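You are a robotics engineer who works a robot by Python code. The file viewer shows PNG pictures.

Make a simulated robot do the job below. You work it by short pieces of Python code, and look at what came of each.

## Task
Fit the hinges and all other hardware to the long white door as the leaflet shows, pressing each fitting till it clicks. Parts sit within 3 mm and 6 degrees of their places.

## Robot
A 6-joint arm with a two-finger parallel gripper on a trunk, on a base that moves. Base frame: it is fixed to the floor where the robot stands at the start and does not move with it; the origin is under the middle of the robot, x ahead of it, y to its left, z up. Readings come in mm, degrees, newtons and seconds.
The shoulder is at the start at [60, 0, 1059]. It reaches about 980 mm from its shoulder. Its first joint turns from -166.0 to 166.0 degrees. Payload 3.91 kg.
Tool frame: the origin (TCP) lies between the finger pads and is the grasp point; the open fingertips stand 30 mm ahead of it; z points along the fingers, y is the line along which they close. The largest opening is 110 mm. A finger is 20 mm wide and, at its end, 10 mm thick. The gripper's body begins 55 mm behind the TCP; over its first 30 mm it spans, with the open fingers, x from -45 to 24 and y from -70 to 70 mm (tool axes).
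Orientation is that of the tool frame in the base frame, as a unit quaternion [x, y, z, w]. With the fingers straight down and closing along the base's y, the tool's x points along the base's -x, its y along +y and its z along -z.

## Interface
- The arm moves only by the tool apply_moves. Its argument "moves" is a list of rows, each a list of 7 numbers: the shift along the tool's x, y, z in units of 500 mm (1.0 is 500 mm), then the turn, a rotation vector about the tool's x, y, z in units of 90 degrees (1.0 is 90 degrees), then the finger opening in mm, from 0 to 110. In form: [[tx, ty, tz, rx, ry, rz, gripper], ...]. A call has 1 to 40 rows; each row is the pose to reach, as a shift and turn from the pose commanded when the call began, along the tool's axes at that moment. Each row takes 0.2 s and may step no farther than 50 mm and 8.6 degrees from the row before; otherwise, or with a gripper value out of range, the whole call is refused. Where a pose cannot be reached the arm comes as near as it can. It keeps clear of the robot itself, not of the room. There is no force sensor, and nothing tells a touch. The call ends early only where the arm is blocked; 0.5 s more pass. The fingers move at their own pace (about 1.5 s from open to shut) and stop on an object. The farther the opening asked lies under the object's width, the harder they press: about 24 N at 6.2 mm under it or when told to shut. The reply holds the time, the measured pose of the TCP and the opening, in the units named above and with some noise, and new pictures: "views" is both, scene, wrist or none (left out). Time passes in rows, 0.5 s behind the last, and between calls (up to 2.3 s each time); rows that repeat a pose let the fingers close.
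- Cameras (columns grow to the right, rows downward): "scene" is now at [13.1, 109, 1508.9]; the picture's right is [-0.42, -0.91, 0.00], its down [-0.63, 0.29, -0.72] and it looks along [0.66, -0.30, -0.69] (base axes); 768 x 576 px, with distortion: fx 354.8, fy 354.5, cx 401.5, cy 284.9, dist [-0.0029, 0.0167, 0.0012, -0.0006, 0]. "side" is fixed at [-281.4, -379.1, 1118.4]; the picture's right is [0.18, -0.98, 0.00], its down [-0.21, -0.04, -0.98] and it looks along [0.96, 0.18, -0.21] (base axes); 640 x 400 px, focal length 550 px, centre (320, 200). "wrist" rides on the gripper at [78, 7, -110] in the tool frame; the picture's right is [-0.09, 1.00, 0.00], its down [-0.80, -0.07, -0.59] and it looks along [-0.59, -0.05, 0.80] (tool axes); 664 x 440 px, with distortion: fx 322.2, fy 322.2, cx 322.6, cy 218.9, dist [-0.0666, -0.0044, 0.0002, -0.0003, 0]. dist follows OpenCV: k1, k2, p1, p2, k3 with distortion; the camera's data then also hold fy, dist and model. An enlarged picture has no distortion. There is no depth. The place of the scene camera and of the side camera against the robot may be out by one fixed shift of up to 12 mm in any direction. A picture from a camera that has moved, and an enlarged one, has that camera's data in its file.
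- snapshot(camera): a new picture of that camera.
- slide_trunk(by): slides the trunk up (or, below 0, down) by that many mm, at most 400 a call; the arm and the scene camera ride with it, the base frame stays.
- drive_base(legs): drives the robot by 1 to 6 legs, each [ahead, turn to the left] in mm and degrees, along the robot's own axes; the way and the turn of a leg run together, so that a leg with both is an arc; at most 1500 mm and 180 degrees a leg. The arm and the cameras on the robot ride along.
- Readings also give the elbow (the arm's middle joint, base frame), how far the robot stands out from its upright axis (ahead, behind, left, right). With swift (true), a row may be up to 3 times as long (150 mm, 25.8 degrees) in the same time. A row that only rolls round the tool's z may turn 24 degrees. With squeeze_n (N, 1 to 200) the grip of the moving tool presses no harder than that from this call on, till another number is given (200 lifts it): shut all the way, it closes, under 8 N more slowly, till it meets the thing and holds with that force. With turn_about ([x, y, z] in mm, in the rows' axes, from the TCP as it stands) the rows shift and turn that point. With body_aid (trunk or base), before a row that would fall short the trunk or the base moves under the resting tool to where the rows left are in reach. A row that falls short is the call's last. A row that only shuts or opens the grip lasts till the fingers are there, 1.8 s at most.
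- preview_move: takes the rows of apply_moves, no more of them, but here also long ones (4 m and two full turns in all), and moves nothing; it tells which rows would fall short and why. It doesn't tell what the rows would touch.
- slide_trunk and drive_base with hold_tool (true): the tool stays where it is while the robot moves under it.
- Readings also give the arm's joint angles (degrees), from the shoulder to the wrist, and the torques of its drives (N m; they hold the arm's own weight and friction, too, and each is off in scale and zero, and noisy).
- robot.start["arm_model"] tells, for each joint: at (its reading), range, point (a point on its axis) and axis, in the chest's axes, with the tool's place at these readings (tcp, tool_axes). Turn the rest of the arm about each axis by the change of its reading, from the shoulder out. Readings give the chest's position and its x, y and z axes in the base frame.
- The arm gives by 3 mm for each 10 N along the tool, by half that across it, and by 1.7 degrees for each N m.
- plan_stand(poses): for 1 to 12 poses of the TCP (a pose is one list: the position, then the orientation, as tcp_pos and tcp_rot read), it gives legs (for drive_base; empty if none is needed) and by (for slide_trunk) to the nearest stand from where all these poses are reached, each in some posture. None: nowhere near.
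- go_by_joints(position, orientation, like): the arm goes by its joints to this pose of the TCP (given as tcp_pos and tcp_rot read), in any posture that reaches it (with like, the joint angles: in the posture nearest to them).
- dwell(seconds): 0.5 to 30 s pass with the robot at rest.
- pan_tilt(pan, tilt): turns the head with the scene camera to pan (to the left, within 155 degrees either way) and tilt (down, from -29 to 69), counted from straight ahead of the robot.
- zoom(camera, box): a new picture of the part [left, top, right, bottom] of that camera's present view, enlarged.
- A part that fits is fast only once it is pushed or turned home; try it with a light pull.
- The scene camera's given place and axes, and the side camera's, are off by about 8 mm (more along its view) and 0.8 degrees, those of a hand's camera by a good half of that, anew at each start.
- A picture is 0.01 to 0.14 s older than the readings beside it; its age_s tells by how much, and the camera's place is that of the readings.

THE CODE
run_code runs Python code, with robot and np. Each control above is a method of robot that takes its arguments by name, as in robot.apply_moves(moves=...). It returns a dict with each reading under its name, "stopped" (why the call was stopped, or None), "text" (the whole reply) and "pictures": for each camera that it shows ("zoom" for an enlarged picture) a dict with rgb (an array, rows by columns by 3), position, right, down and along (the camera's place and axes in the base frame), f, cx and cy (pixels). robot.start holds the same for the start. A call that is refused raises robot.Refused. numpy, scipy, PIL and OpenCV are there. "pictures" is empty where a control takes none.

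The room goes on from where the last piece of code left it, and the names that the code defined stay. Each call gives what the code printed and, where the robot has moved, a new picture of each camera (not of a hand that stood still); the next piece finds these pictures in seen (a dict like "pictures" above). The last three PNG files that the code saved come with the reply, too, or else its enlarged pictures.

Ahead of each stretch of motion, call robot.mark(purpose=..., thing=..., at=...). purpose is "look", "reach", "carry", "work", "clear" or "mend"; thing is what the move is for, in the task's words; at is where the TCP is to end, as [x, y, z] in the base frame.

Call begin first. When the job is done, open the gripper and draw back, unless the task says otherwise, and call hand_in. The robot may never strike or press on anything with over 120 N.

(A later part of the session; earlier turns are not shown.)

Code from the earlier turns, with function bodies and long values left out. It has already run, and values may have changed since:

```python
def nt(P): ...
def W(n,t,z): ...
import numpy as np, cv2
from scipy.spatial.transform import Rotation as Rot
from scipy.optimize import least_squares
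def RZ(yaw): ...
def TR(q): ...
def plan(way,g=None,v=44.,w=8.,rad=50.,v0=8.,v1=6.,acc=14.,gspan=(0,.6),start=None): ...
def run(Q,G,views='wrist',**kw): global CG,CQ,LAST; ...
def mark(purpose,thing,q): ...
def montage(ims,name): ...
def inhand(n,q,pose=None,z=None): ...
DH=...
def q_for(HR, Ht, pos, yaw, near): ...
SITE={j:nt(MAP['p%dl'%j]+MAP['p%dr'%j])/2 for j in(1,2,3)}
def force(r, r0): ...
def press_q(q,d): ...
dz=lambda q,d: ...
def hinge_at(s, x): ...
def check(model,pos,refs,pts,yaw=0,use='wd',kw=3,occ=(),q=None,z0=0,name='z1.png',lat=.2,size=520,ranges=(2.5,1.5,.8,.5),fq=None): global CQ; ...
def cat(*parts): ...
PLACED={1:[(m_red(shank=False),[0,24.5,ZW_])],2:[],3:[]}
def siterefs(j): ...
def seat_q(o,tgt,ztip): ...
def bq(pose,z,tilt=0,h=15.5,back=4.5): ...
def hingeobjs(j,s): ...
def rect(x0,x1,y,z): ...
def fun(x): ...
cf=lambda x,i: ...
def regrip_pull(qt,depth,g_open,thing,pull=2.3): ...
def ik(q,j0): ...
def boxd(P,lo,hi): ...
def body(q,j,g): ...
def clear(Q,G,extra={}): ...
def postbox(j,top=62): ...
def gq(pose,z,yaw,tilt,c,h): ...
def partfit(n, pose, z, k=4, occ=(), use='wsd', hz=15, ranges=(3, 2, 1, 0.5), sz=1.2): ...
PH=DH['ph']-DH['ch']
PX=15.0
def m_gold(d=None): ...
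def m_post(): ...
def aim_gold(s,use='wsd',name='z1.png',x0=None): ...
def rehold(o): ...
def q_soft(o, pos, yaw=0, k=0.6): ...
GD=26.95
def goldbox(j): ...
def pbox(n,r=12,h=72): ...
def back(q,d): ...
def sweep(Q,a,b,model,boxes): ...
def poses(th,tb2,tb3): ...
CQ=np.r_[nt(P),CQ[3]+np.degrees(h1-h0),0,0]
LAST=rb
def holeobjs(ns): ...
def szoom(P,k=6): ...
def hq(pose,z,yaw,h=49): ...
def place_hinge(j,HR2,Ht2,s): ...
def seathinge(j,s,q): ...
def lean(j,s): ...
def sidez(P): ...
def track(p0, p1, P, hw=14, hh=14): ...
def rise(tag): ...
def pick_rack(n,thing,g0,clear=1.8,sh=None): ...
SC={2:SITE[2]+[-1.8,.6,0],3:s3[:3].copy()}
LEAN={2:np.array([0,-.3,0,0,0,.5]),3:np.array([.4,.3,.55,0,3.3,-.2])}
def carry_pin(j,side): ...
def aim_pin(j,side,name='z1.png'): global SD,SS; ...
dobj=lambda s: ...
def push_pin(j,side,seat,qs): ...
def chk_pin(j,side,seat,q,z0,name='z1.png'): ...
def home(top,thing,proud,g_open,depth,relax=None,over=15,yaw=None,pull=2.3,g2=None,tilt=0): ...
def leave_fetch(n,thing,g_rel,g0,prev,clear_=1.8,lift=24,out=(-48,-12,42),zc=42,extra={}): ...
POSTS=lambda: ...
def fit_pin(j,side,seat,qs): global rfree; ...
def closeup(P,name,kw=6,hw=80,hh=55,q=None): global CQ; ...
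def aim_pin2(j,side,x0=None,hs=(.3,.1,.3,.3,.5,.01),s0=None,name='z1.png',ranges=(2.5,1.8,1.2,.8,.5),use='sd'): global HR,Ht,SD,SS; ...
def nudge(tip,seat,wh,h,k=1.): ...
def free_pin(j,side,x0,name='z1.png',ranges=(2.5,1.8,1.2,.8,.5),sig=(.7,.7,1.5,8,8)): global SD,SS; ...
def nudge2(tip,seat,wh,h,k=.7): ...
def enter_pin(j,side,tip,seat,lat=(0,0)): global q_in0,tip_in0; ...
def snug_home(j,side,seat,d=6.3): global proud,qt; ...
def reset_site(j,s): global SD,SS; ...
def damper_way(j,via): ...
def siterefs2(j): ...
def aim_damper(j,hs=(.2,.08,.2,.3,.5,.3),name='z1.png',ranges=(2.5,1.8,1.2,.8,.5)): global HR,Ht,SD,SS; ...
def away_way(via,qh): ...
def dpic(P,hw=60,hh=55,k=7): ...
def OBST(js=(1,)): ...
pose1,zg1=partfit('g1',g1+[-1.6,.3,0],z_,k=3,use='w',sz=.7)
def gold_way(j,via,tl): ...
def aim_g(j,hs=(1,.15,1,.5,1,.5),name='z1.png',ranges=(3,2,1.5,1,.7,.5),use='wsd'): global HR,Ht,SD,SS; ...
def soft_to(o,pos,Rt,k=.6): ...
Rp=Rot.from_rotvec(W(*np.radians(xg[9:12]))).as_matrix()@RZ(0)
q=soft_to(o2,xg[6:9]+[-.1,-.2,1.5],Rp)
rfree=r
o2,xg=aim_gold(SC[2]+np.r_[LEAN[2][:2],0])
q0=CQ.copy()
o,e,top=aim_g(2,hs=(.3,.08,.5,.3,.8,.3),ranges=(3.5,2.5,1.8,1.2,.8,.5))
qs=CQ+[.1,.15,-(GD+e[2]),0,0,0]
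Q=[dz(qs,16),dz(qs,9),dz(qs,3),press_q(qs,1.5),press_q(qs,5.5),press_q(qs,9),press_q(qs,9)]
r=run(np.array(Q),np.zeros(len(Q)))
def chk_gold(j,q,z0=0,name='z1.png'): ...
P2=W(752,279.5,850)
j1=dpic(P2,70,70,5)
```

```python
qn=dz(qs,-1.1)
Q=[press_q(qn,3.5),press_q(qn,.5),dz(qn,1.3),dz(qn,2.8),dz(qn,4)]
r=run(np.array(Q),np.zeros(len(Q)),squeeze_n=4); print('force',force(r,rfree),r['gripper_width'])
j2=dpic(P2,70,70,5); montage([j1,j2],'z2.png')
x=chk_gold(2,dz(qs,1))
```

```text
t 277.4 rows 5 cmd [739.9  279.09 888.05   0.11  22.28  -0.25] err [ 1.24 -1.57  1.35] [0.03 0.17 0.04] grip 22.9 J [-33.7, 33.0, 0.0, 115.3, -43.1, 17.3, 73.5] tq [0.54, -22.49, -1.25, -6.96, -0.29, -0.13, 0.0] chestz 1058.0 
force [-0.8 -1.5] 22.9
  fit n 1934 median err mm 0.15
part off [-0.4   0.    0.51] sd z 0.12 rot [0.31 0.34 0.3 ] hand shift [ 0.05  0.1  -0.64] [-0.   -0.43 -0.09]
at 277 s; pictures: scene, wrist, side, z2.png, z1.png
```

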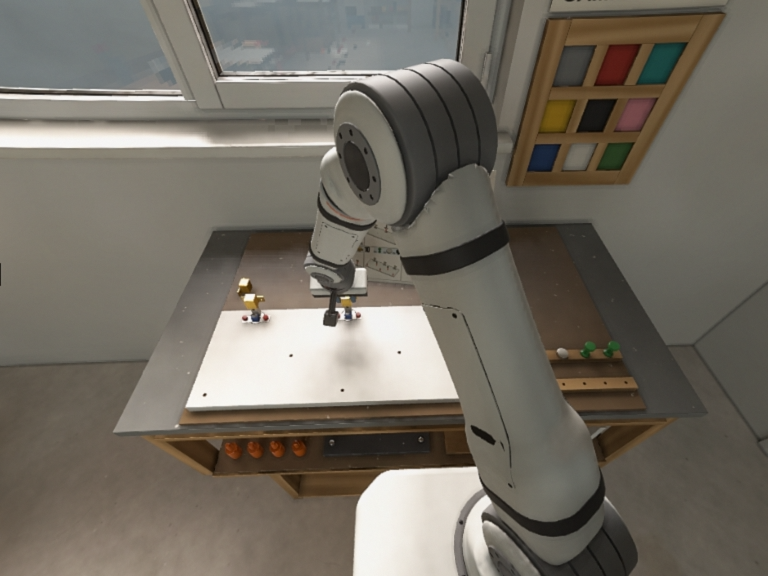

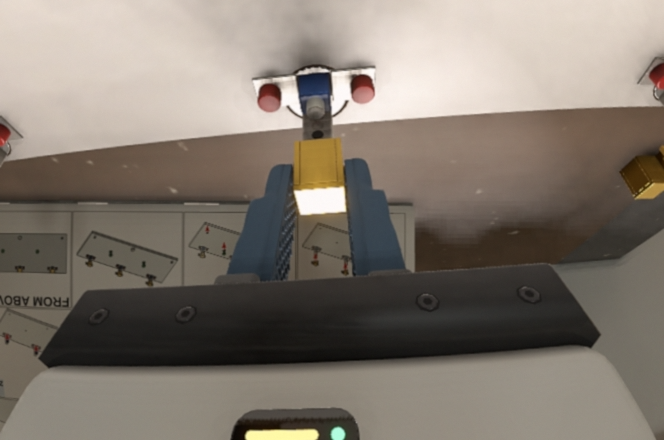

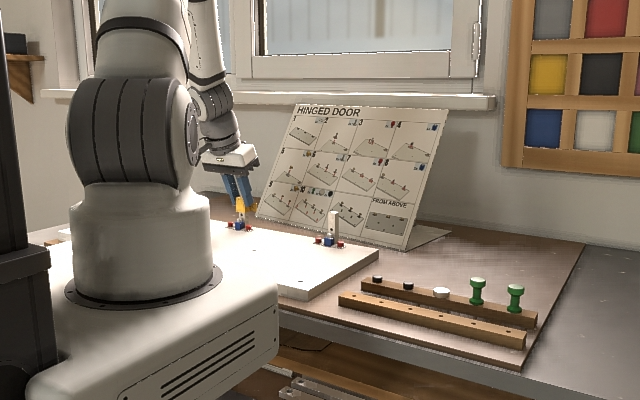

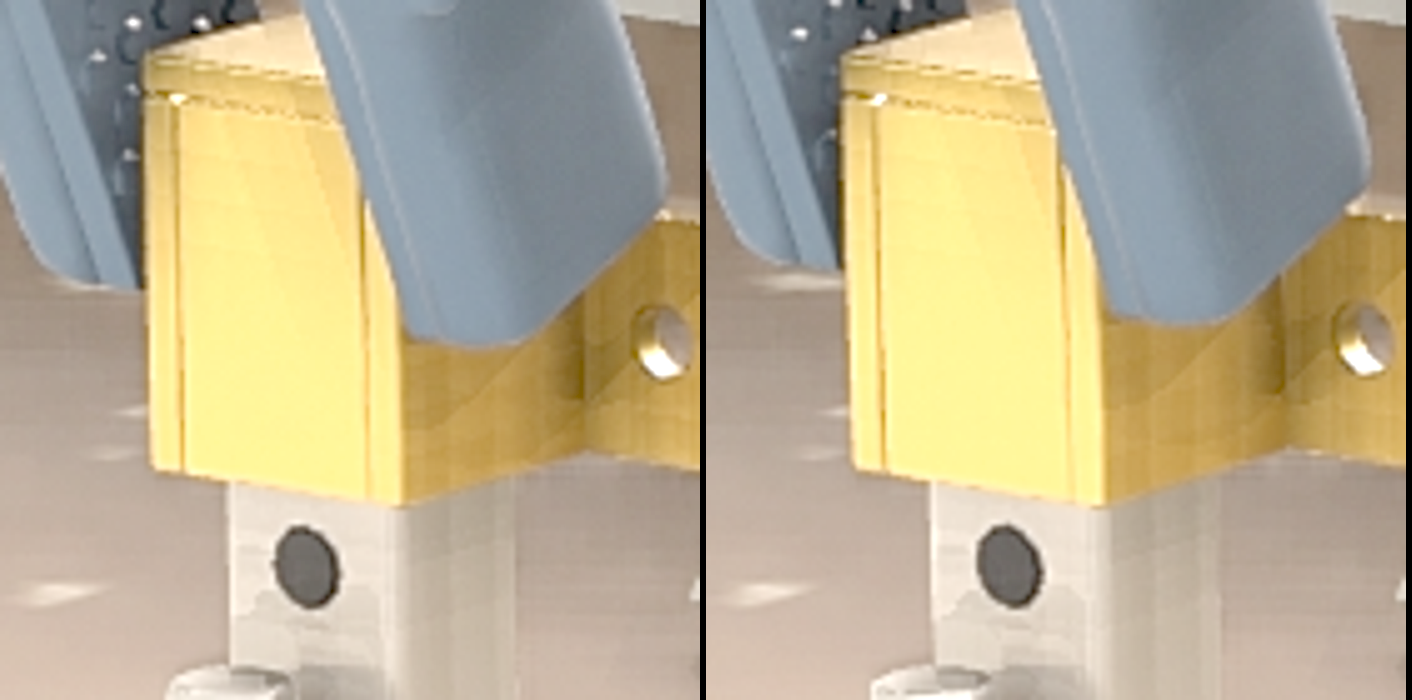

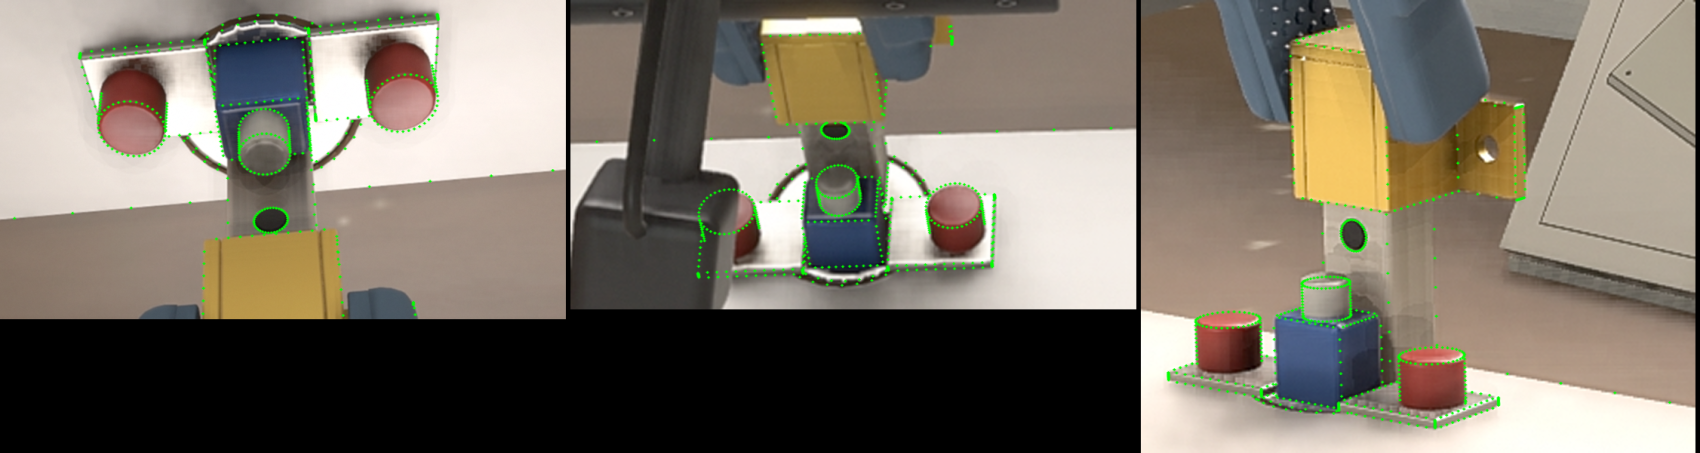

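```python
r0=LAST
r=run(np.array([dz(CQ,2.2)]),np.zeros(1),squeeze_n=10); print('force',force(r,rfree),r['gripper_width'])
j3=dpic(P2,70,70,5); montage([j2,j3],'z2.png')
print(pose1,zg1)
for tl1 in (0,6,10,14):
    qg=gq(pose1,zg1,pose1[2],tl1,-2,18); jj,er=ik(qg,np.array([-42,65,0,50,0,50,-40.]))
    HRx,Htx=inhand('g1',qg,pose1,zg1); qp=q_for(HRx,Htx,SITE[3]+[PX,0,PH-GD],0,[0,tl1,0]); print(tl1,jj,round(er,2),'place',ik(qp,np.array([-6,30,0,120,0,20,6.]))[0])
```

```text
t 278.1 rows 1 cmd [739.9  279.09 890.25   0.11  22.28  -0.25] err [ 0.96 -1.68 -0.35] [0.23 0.32 0.08] grip 22.7 J [-33.7, 32.8, 0.0, 115.3, -42.1, 17.3, 72.5] tq [1.84, -24.05, -1.07, -8.04, -0.37, 0.47, 0.14] chestz 1058.0 
force [-3.6 -5.2] 22.7
[848.92 554.48  86.3 ] 787.2546696709253
0 [-42.8   85.96   0.    11.23   0.01  79.92 -43.41] 7.39 place [ -5.48  32.12   0.   113.23   0.01  34.65   5.56]
6 [-41.56  86.06   0.    11.23   4.31  78.1  -45.36] 0.94 place [ -5.77  29.99   0.   117.84  -1.38  26.22   7.07]
10 [-40.7   77.89   0.    28.62   7.77  66.64 -48.17] 0.0 place [ -5.99  28.8    0.   120.82  -3.01  20.46   8.8 ]
14 [-39.83  74.     0.    37.31  11.74  59.46 -51.55] 0.0 place [ -6.21  27.82   0.   123.73  -6.04  14.61  11.96]
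at 278 s; pictures: scene, wrist, side, z2.png
```

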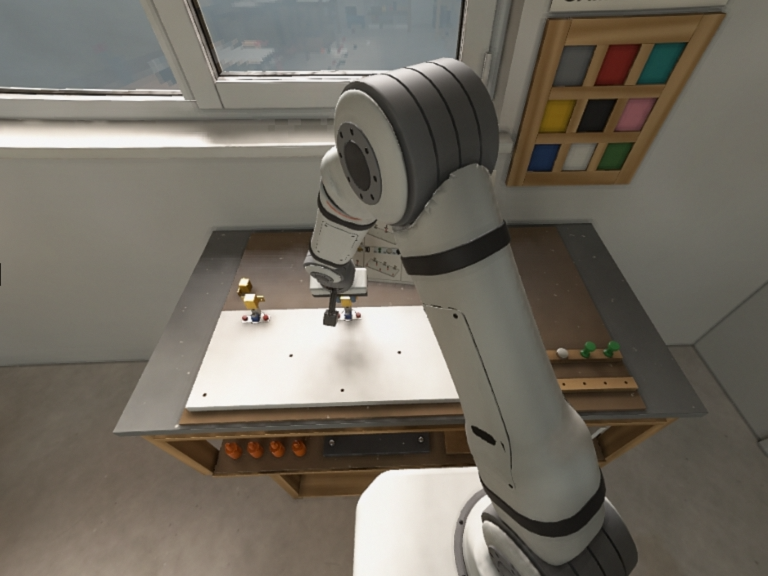

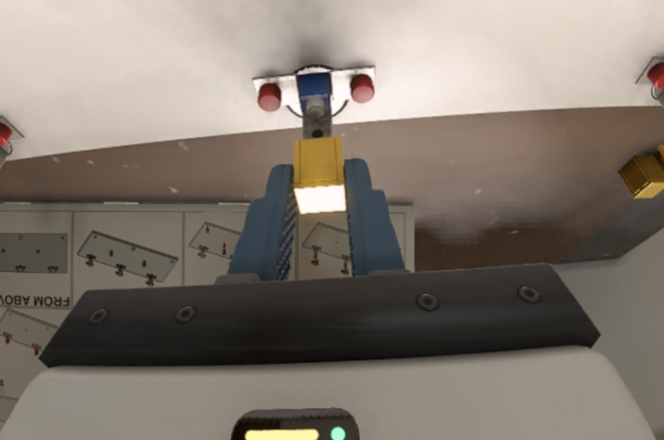

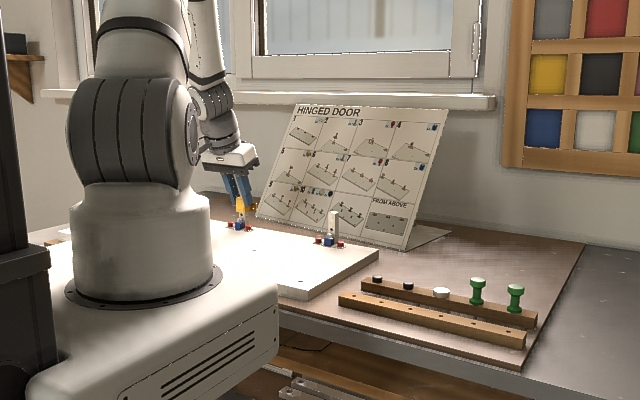

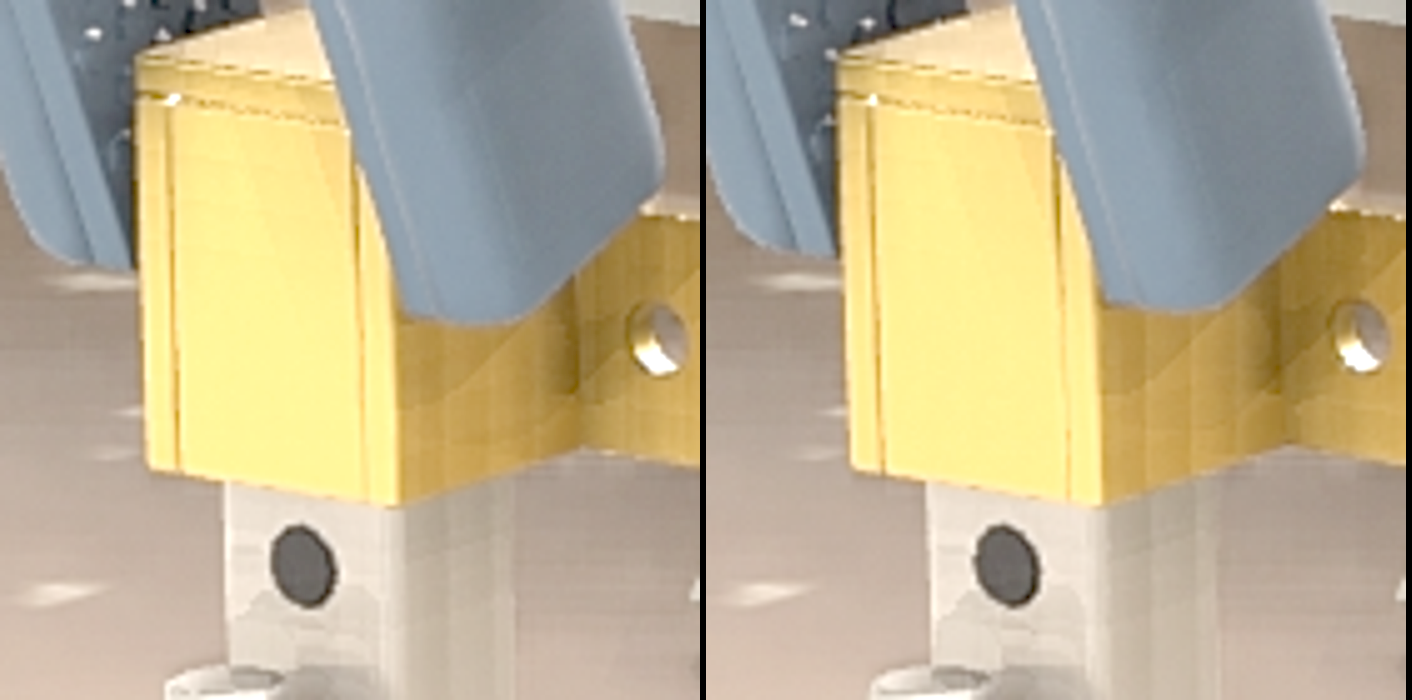

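```python
PLACED[2].append((m_gold(),[PX+LEAN[2][0]+.3,LEAN[2][1]+.1,PH-GD+.4]))
tl=12
qg=gq(pose1+[.3,.3,0],zg1,pose1[2],tl,-1.5,17.8); qh=back(qg,22)
way=[back(CQ,22),back(CQ,50)+[8,25,0,8,-1,0],np.array([800,450,940,58,14,0]),back(qh,42),qh]
Q,G=plan(way,37,rad=[10,30,70,25],v1=4,acc=12); J=clear(Q,G,OBST((1,)))
mark('clear','gold plate',way[1]); r=run(np.array([CQ]),np.array([34.]),views='none',squeeze_n=200)
mark('reach','gold plate',qg)
r=run(Q,G)
pose,zg2=partfit('g1',pose1,zg1,k=3.5,use='ws',sz=1.5)
```

```text
15 rows {'leaf': (127, 'hand', 9), 'sill': (143, 'hand', 12), 'wall': (168, 'hand', 13), 'door': (18, 'finger', 14), 'p1': (35, 'hand', 14), 'p2': (10, 'finger', 0), 'p3': (166, 'hand', 0), 'g1': (32, 'finger', 9)} 
Jmin [-40.05  28.72   0.    35.46 -41.18  18.53 -49.97] Jmax [-34.2   73.13   0.   116.     9.67  63.61  71.78] max step [ 0.81  6.89  0.   11.17  9.45  6.16 16.  ]
t 278.9 rows 1 cmd [739.9  279.09 890.25   0.11  22.28  -0.25] err [-0.34 -1.11  1.15] [ 0.21 -0.05 -0.06] grip 34.4 J [-33.7, 32.5, 0.0, 115.6, -43.4, 17.3, 73.7] tq [-0.39, -21.18, -1.1, -6.54, -0.19, 0.01, 0.1] chestz 1058.1 
t 282.3 rows 15 cmd [848.43 542.49 855.92  86.3   12.     0.  ] err [ 0.23 -0.89  1.68] [ 0.23 -0.04  0.08] grip 37.5 J [-40.0, 72.6, 0.0, 36.1, 9.8, 63.0, -50.1] tq [0.64, -32.47, -0.66, -8.09, 0.19, -0.06, 0.01] chestz 1058.1 
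  fit n 206 median err mm 0.1
g1 [850.06 553.68  85.81 787.95] change [ 1.14 -0.8  -0.49  0.7 ] sd [0.07 0.34 0.28 0.41] fixed cams [-0.85 -0.87 -1.1 ]
at 282 s; pictures: scene, wrist, side, z1.png
```

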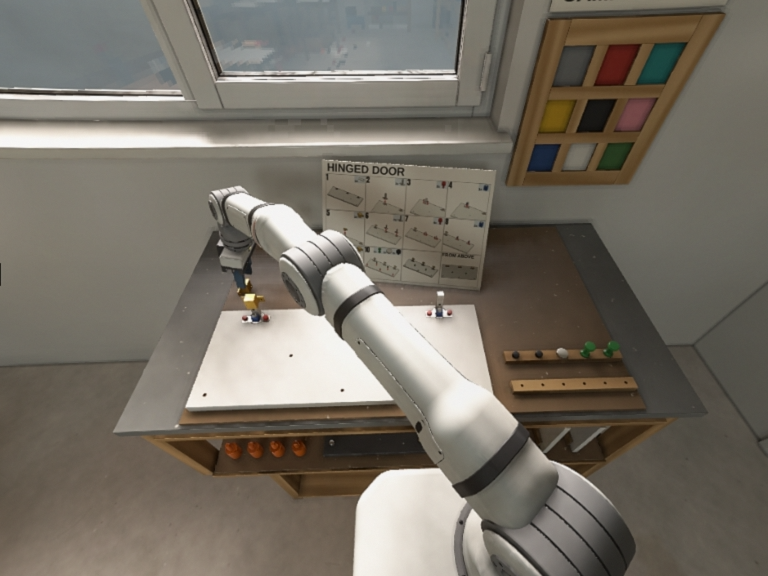

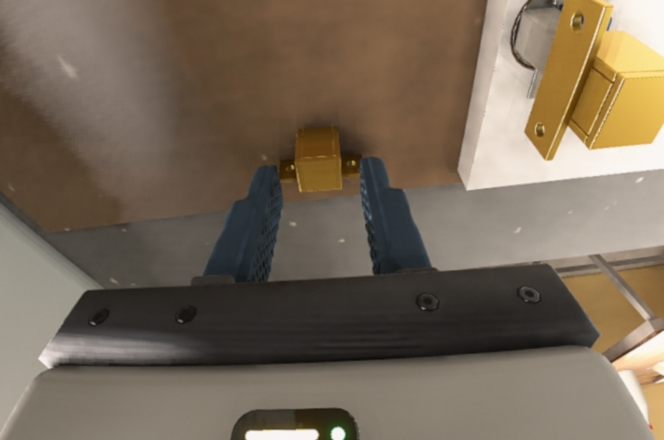

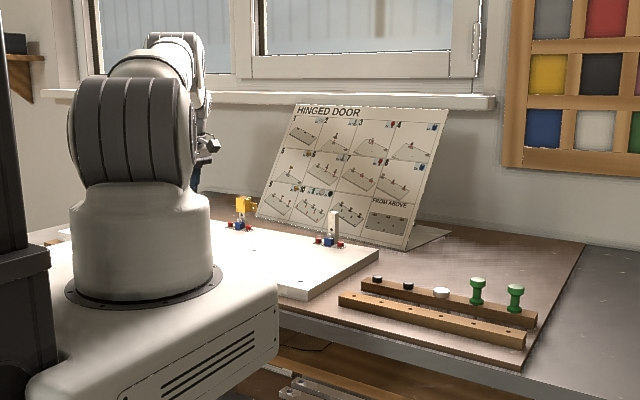

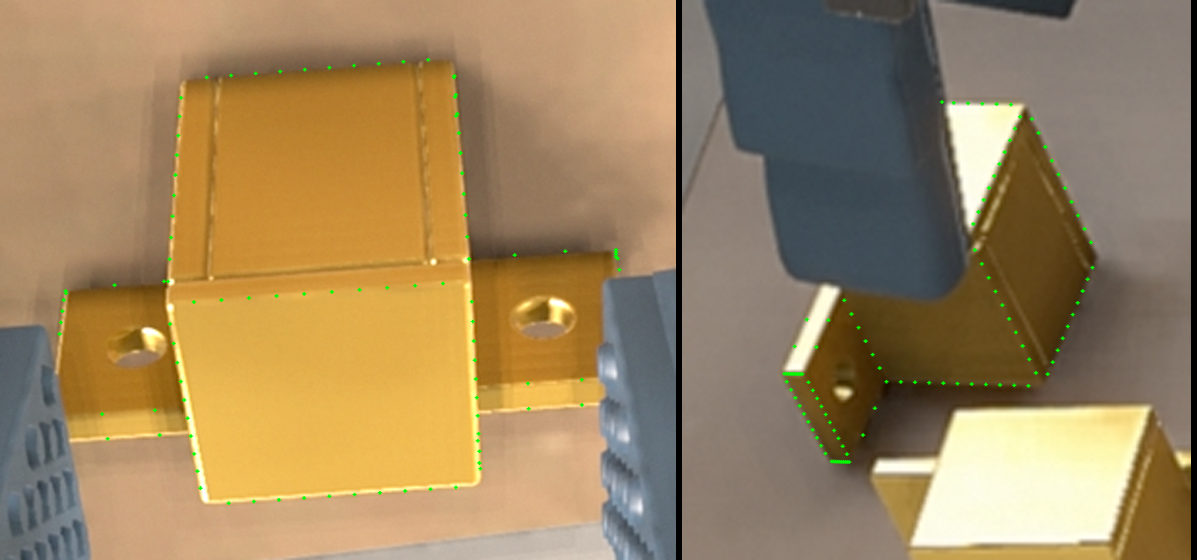

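```python
qg=gq(pose,zg2,pose[2],tl,-1.5,17.8); mark('reach','gold plate',qg)
Q,G=plan([back(qg,11),qg],37,v=10,v0=5,v1=3,rad=5); J=clear(Q,G,OBST((1,2)))
r=run(*cat((Q,np.full(len(Q),37.)),([qg],[0]))); print(r['gripper_width'])
p_,z_=partfit('g1',pose,zg2,k=3.5,use='ws',sz=1.)
HR,Ht=inhand('g1',qg,np.r_[p_[:2],qg[3]],z_); Ht[1]=-.1; print(Ht)
SC[3]=np.array([736.6,60.2,806.3])
Q,G,qh=gold_way(3,[CQ+[-8,-25,92,-5,0,0],np.array([800,410,955,55,tl,0]),np.array([755,220,955,15,tl,0])],tl)
J=clear(Q,G,OBST((1,2))); print(qh); print(np.round([nt(TR(q)[0]+TR(q)[1]@Ht) for q in Q]).tolist())
```

```text
3 rows {'leaf': (122, 'cam', 2), 'sill': (149, 'wrist', 2), 'wall': (167, 'hand', 1), 'door': (-3, 'finger', 2), 'p1': (21, 'hand', 2), 'p2': (155, 'cam', 2), 'p3': (296, 'fore', 2), 'g1': (15, 'hand', 2), 'g2': (139, 'cam', 2)} 
Jmin [-40.22  73.96   0.    33.13   9.6   62.91 -49.56] Jmax [-40.08  75.81   0.    34.83   9.63  63.11 -49.28] max step [0.07 1.01 0.   0.89 0.02 0.16 0.21]
t 284.0 rows 4 cmd [849.49 545.96 835.1   85.81  12.     0.  ] err [ 1.58 -0.4   2.  ] [ 0.17 -0.08  0.06] grip 22.2 J [-40.2, 75.2, 0.0, 34.1, 9.8, 62.3, -49.5] tq [-0.03, -32.23, -1.25, -9.21, 0.16, -0.01, 0.01] chestz 1058.0 
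22.2
  fit n 159 median err mm 0.17
g1 [849.53 553.39  87.27 788.67] change [-0.53 -0.29  1.46  0.71] sd [0.08 0.35 0.38 0.37] fixed cams [-0.08 -0.6  -1.71]
[ 2.41 -0.1  46.96]
18 rows {'leaf': (113, 'finger', 17), 'sill': (141, 'hand', 3), 'wall': (167, 'hand', 0), 'door': (4, 'finger', 0), 'p1': (26, 'hand', 0), 'p2': (52, 'finger', 10), 'p3': (17, 'finger', 17), 'g1': (21, 'hand', 0), 'g2': (51, 'finger', 11)} 
Jmin [-40.22  21.81   0.    33.28  -3.55  22.08 -49.19] Jmax [ -6.27  75.19   0.   121.72   9.56  63.97  11.12] max step [ 4.77  7.92  0.   11.96  1.9   6.    6.94]
[744.49  60.72 921.43   0.    12.     0.  ]
[[850.0, 553.0, 796.0], [850.0, 553.0, 805.0], [848.0, 547.0, 822.0], [845.0, 537.0, 853.0], [837.0, 511.0, 884.0], [825.0, 477.0, 894.0], [814.0, 442.0, 901.0], [804.0, 405.0, 906.0], [794.0, 368.0, 908.0], [786.0, 330.0, 909.0], [778.0, 291.0, 909.0], [770.0, 248.0, 908.0], [763.0, 205.0, 907.0], [759.0, 161.0, 905.0], [756.0, 117.0, 902.0], [753.0, 78.0, 900.0], [752.0, 61.0, 886.0], [752.0, 61.0, 875.0]]
at 284 s; pictures: scene, wrist, side, z1.png
```

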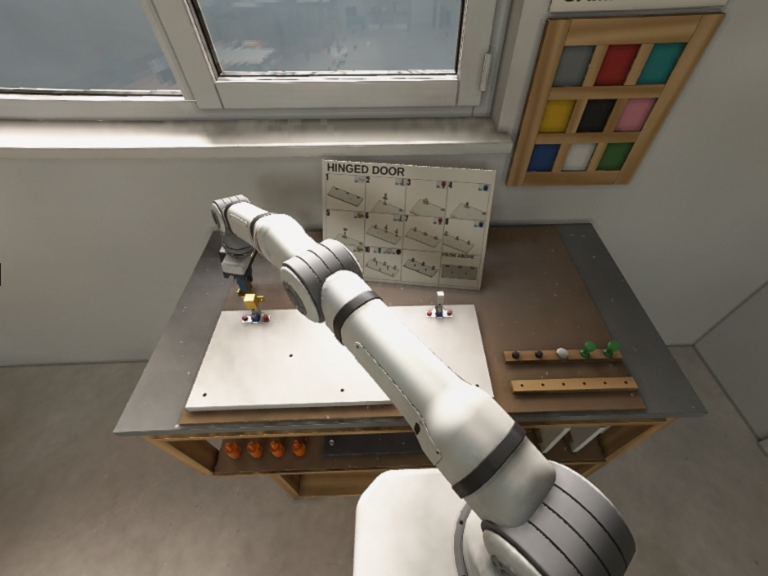

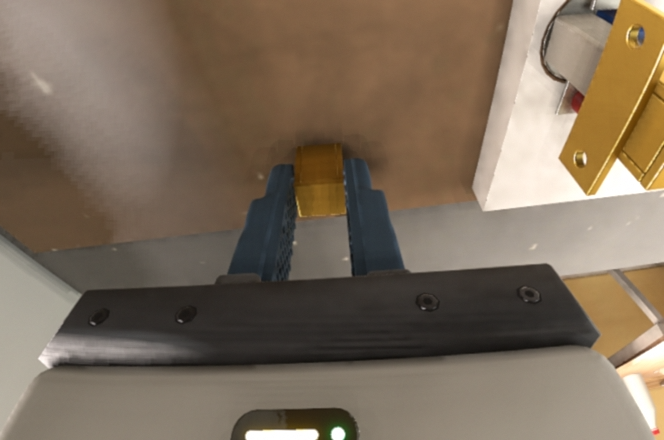

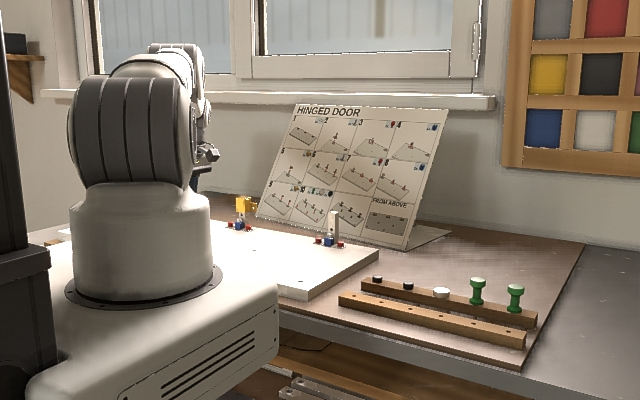

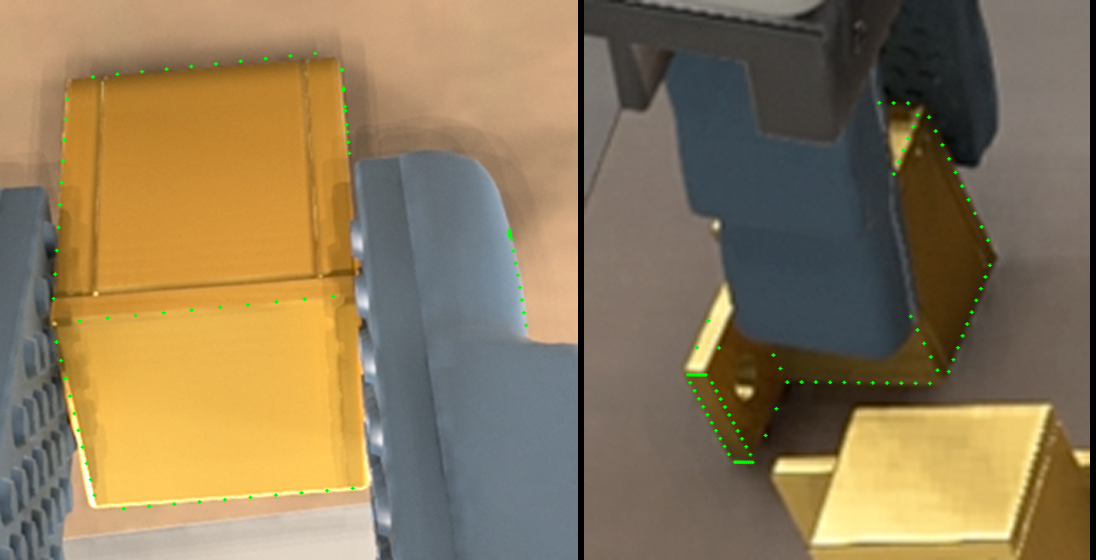

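```python
mark('carry','gold plate',dz(qh,-34))
r=run(Q,G); rfree=r
SS=np.array([-1.3,.8,-1.]); SD=np.array([-1.4,.7,-.5])
o,e,top=aim_g(3,name='z2.png')
o2,xg=aim_gold(SC[3]+np.r_[LEAN[3][:2],0])
```

```text
t 288.0 rows 18 cmd [744.49  60.72 921.43   0.    12.     0.  ] err [-0.75 -2.09 -0.23] [ 0.29  0.02 -0.09] grip 22.2 J [-6.0, 24.2, 0.0, 121.8, -2.7, 22.1, 8.6] tq [-0.23, -18.56, -0.97, -6.49, -0.11, -0.05, 0.0] chestz 1058.1 
  fit n 2314 median err mm 0.16
in hand [-1.06 -0.05  1.15 -0.24  0.86  0.35] sd [0.15 0.07 0.24 0.25 0.27 0.28] 
site [737.08  60.47 807.72] change [0.48 0.27 1.42] sd [0.1  0.03 0.19] rot [-0.13  0.35  0.07] cams [-0.95  1.08 -0.51  0.09  1.85  0.33]
sleeve - post top [0.41 0.07 4.7 ] rot [-0.    0.86 -0.53] Ht [ 1.72 -0.03 48.07]
  fit n 521 median err mm 0.11
in hand [-0.05  0.03  0.11 -0.16  0.2  -0.02] post vs site [15.37  0.24 61.78] sd [0.24 0.16 0.32] lean [-0.25 -0.04  0.14]
sleeve - post top [ 0.04 -0.33  4.44] rot [ 0.45  1.06 -0.24]
at 288 s; pictures: scene, wrist, side, z2.png, z1.png
```

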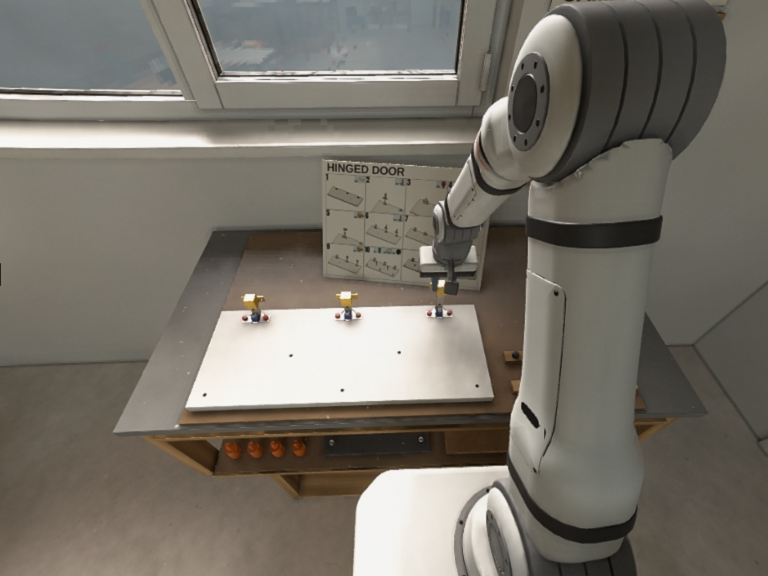

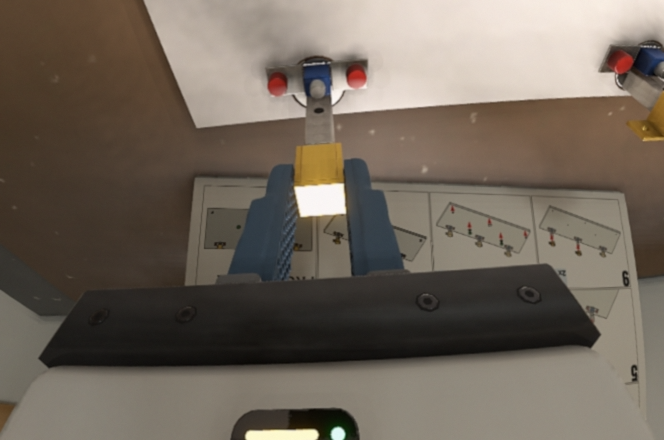

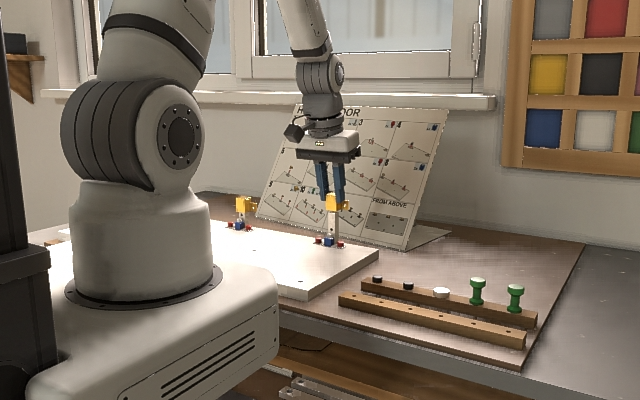

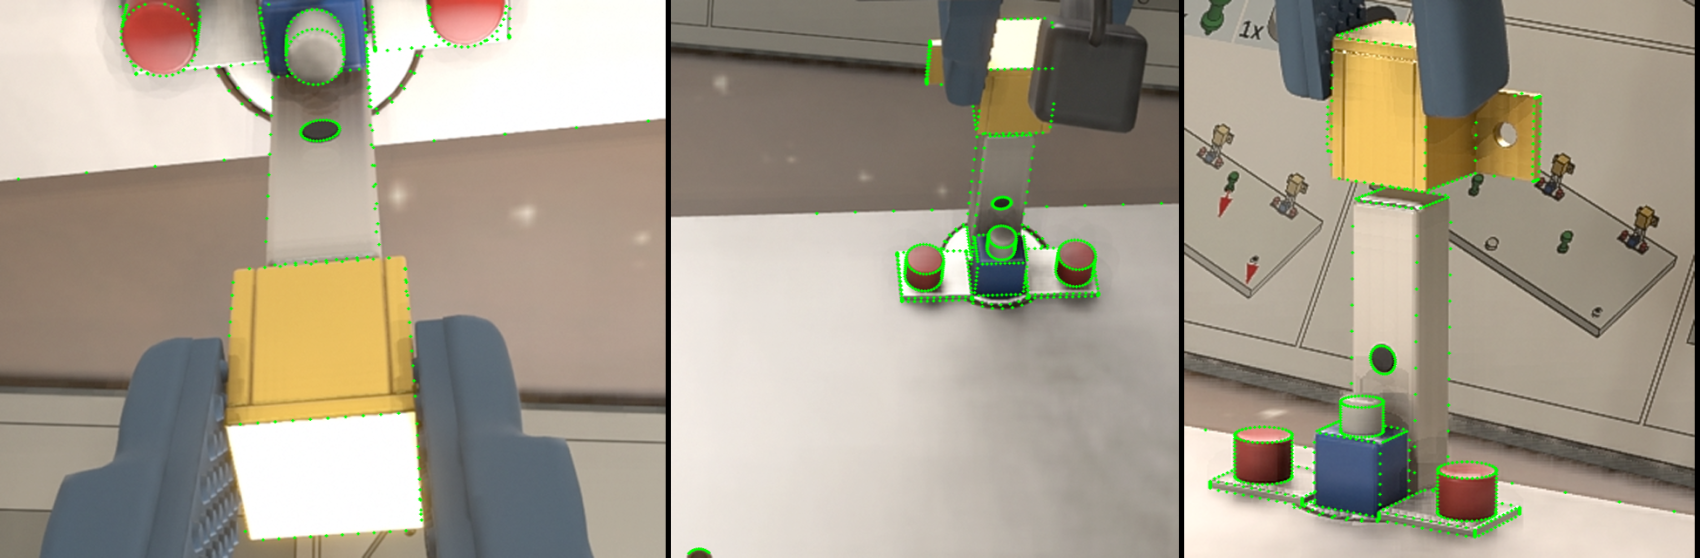

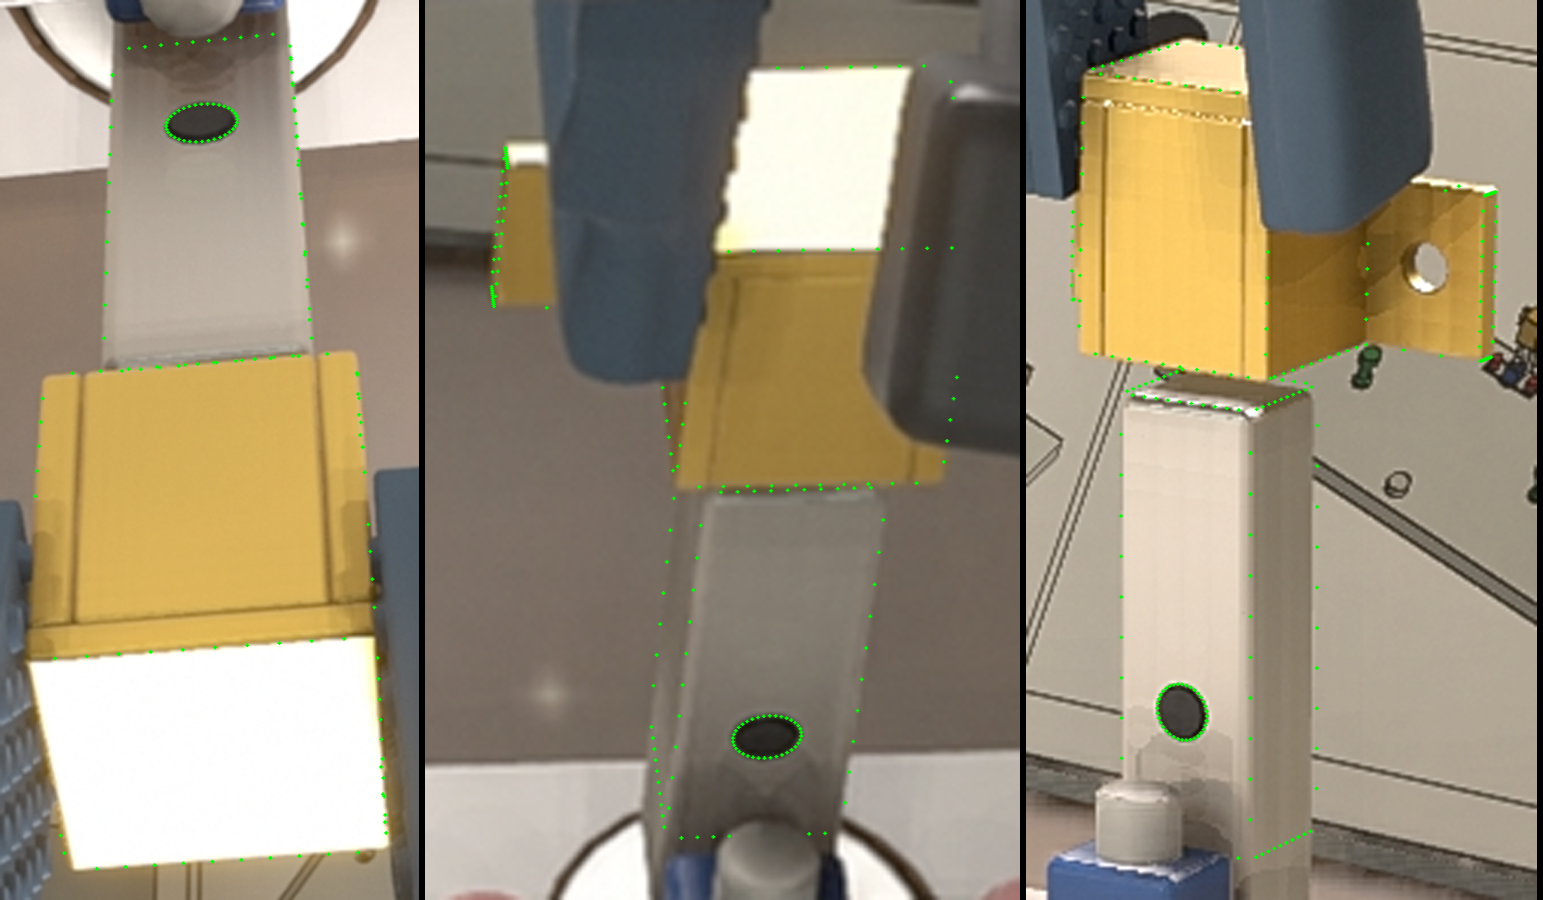

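```python
Rp=Rot.from_rotvec(W(*np.radians(xg[9:12]*.5))).as_matrix()@RZ(0)
q=soft_to(o2,xg[6:9]+[-.25,-.2,1.],Rp,.5); print(q-CQ)
Q=[q,dz(q,-3),dz(q,-7)]
r=run(np.array(Q),np.zeros(3)); f=force(r,rfree); print('force',f)
o,e,top=aim_g(3,hs=(.3,.08,.5,.3,.8,.3),ranges=(3.5,2.5,1.8,1.2,.8,.5),name='z2.png')
if e[2]<-3 and f[0]<5:
    qs=CQ+[-e[0]*.3,-e[1]*.3,-(GD+e[2]-.3),0,0,0]; mark('work','gold plate',qs)
    Q=[dz(qs,16),dz(qs,9),dz(qs,3),press_q(qs,1.5),press_q(qs,5.5),press_q(qs,9),press_q(qs,9)]
    r=run(np.array(Q),np.zeros(len(Q))); print('force',force(r,rfree),r['gripper_width'])
    x=chk_gold(3,qs); P3g=W(752,60,850); j1=dpic(P3g,70,70,5)
```

```text
[-0.73  0.34 -3.53  0.22  0.54  0.3 ]
t 288.9 rows 3 cmd [743.76  61.06 910.9    0.22  12.54   0.3 ] err [ 1.62 -1.69  0.8 ] [-0.04  0.09 -0.19] grip 22.2 J [-6.4, 25.2, 0.0, 122.4, -4.9, 20.1, 11.0] tq [0.01, -18.89, -0.99, -6.18, 0.05, -0.16, 0.05] chestz 1058.0 
force [-0.7  1.1]
  fit n 2089 median err mm 0.15
in hand [-0.01  0.04  0.02 -0.14  0.06 -0.09] sd [0.13 0.05 0.21 0.19 0.25 0.21] 
site [736.91  60.22 806.68] change [-0.17 -0.25 -1.04] sd [0.1  0.03 0.18] rot [-0.07  0.34 -0.  ] cams [-1.56  0.95 -1.17  0.74  2.04 -1.04]
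sleeve - post top [ 0.29  0.55 -4.72] rot [-0.18  0.37 -0.26] Ht [ 1.74  0.08 48.08]
t 290.5 rows 7 cmd [744.65  60.9  879.98   0.22  12.54   0.3 ] err [-0.41 -1.65  8.52] [ 0.18 -0.46 -0.19] grip 22.3 J [-6.4, 28.2, 0.0, 122.9, -6.0, 16.3, 12.1] tq [-0.24, -10.76, -1.15, -2.41, -0.02, 0.18, 0.07] chestz 1058.8 
force [16.3 15.9] 22.3
  fit n 2182 median err mm 0.15
part off [-0.03  0.03  0.54] sd z 0.12 rot [0.39 0.79 0.17] hand shift [ 0.16 -0.31 -0.5 ] [ 0.17 -0.98 -0.08]
at 290 s; pictures: scene, wrist, side, z2.png, z1.png
```

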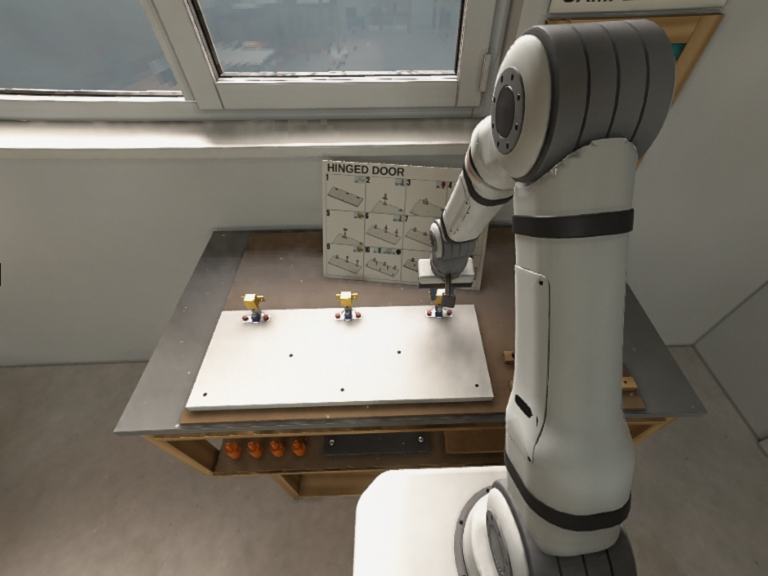

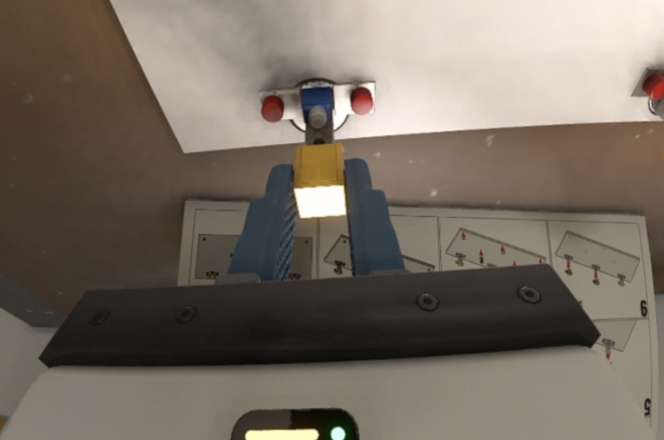

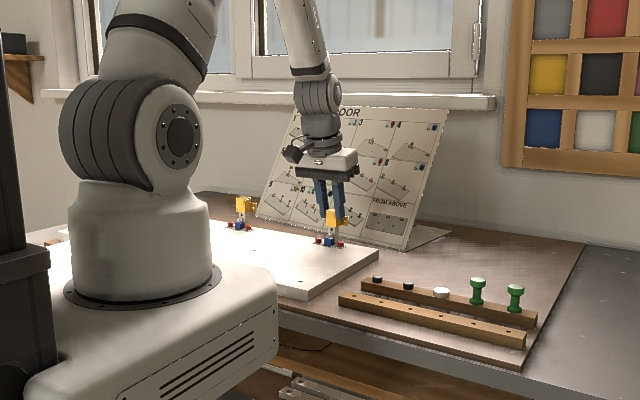

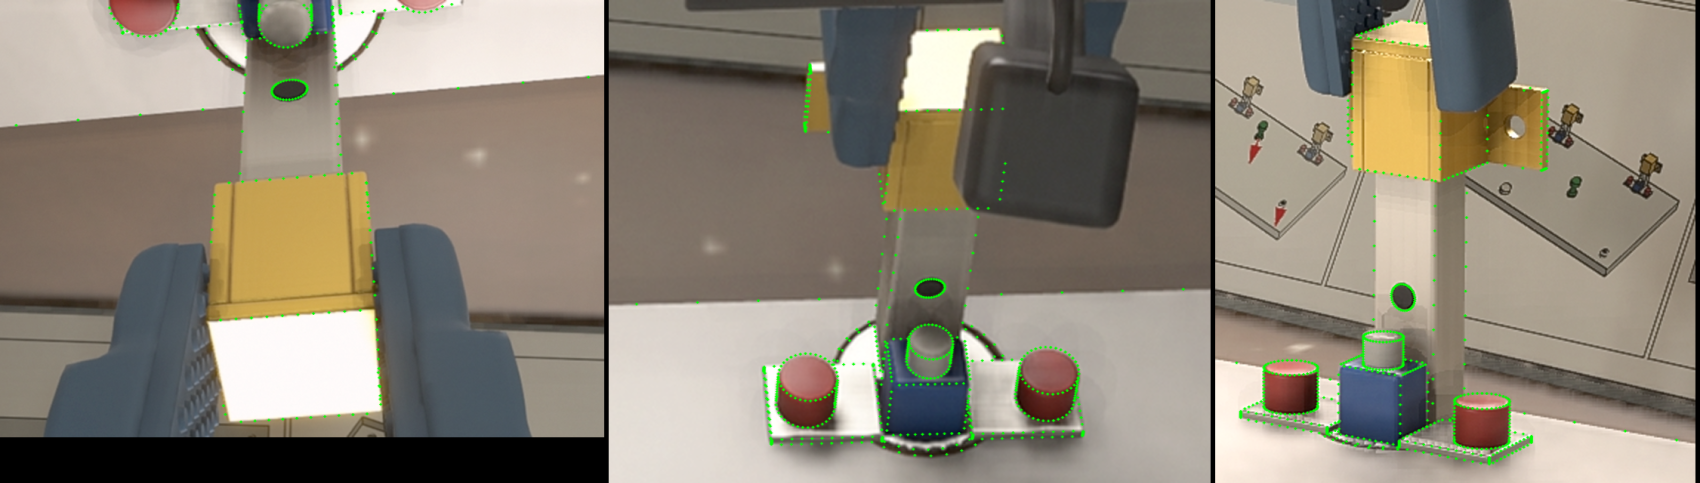

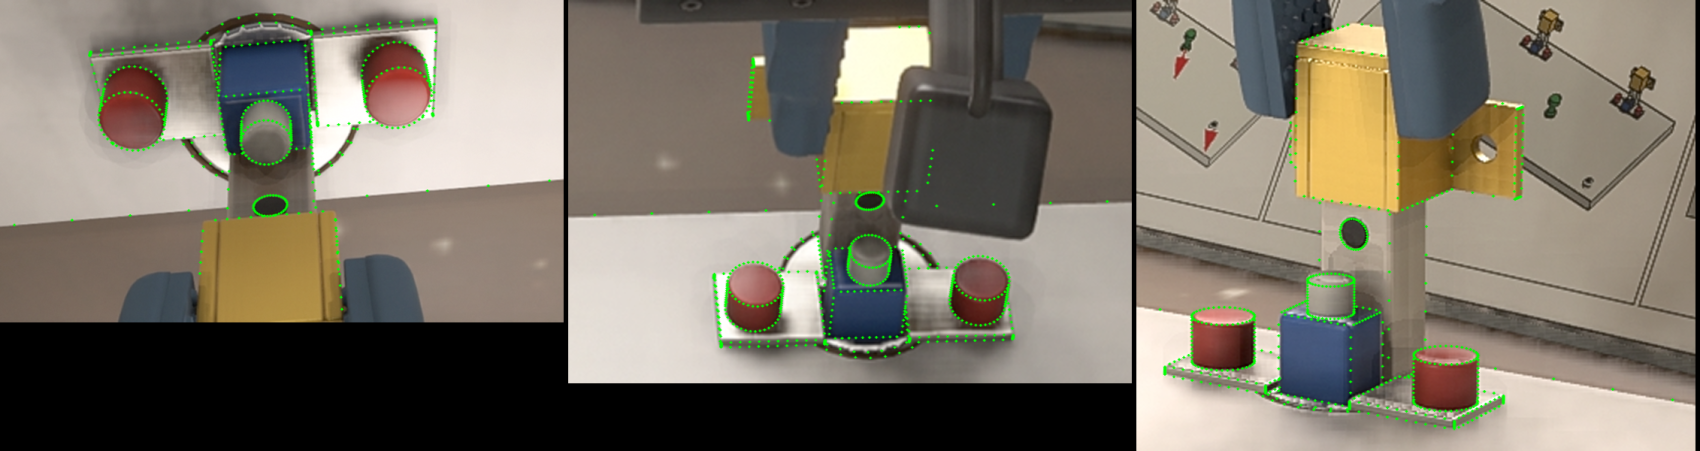

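```python
qn=dz(qs,-.6)
Q=[press_q(qn,3.5),press_q(qn,.5),dz(qn,1.5),dz(qn,3.2),dz(qn,4.6)]
r=run(np.array(Q),np.zeros(len(Q)),squeeze_n=9); print('force',force(r,rfree),r['gripper_width'])
j2=dpic(P3g,70,70,5); montage([j1,j2],'z2.png')
```

```text
t 291.7 rows 5 cmd [743.67  60.9  892.98   0.22  12.54   0.3 ] err [ 0.41 -1.5  -1.98] [ 0.18  0.25 -0.28] grip 22.6 J [-6.3, 27.7, 0.0, 122.7, -5.0, 17.5, 11.1] tq [-0.41, -22.99, -1.11, -7.9, -0.1, -0.8, 0.11] chestz 1058.2 
force [-9.3 -5.4] 22.6
at 292 s; pictures: scene, wrist, side, z2.png
```

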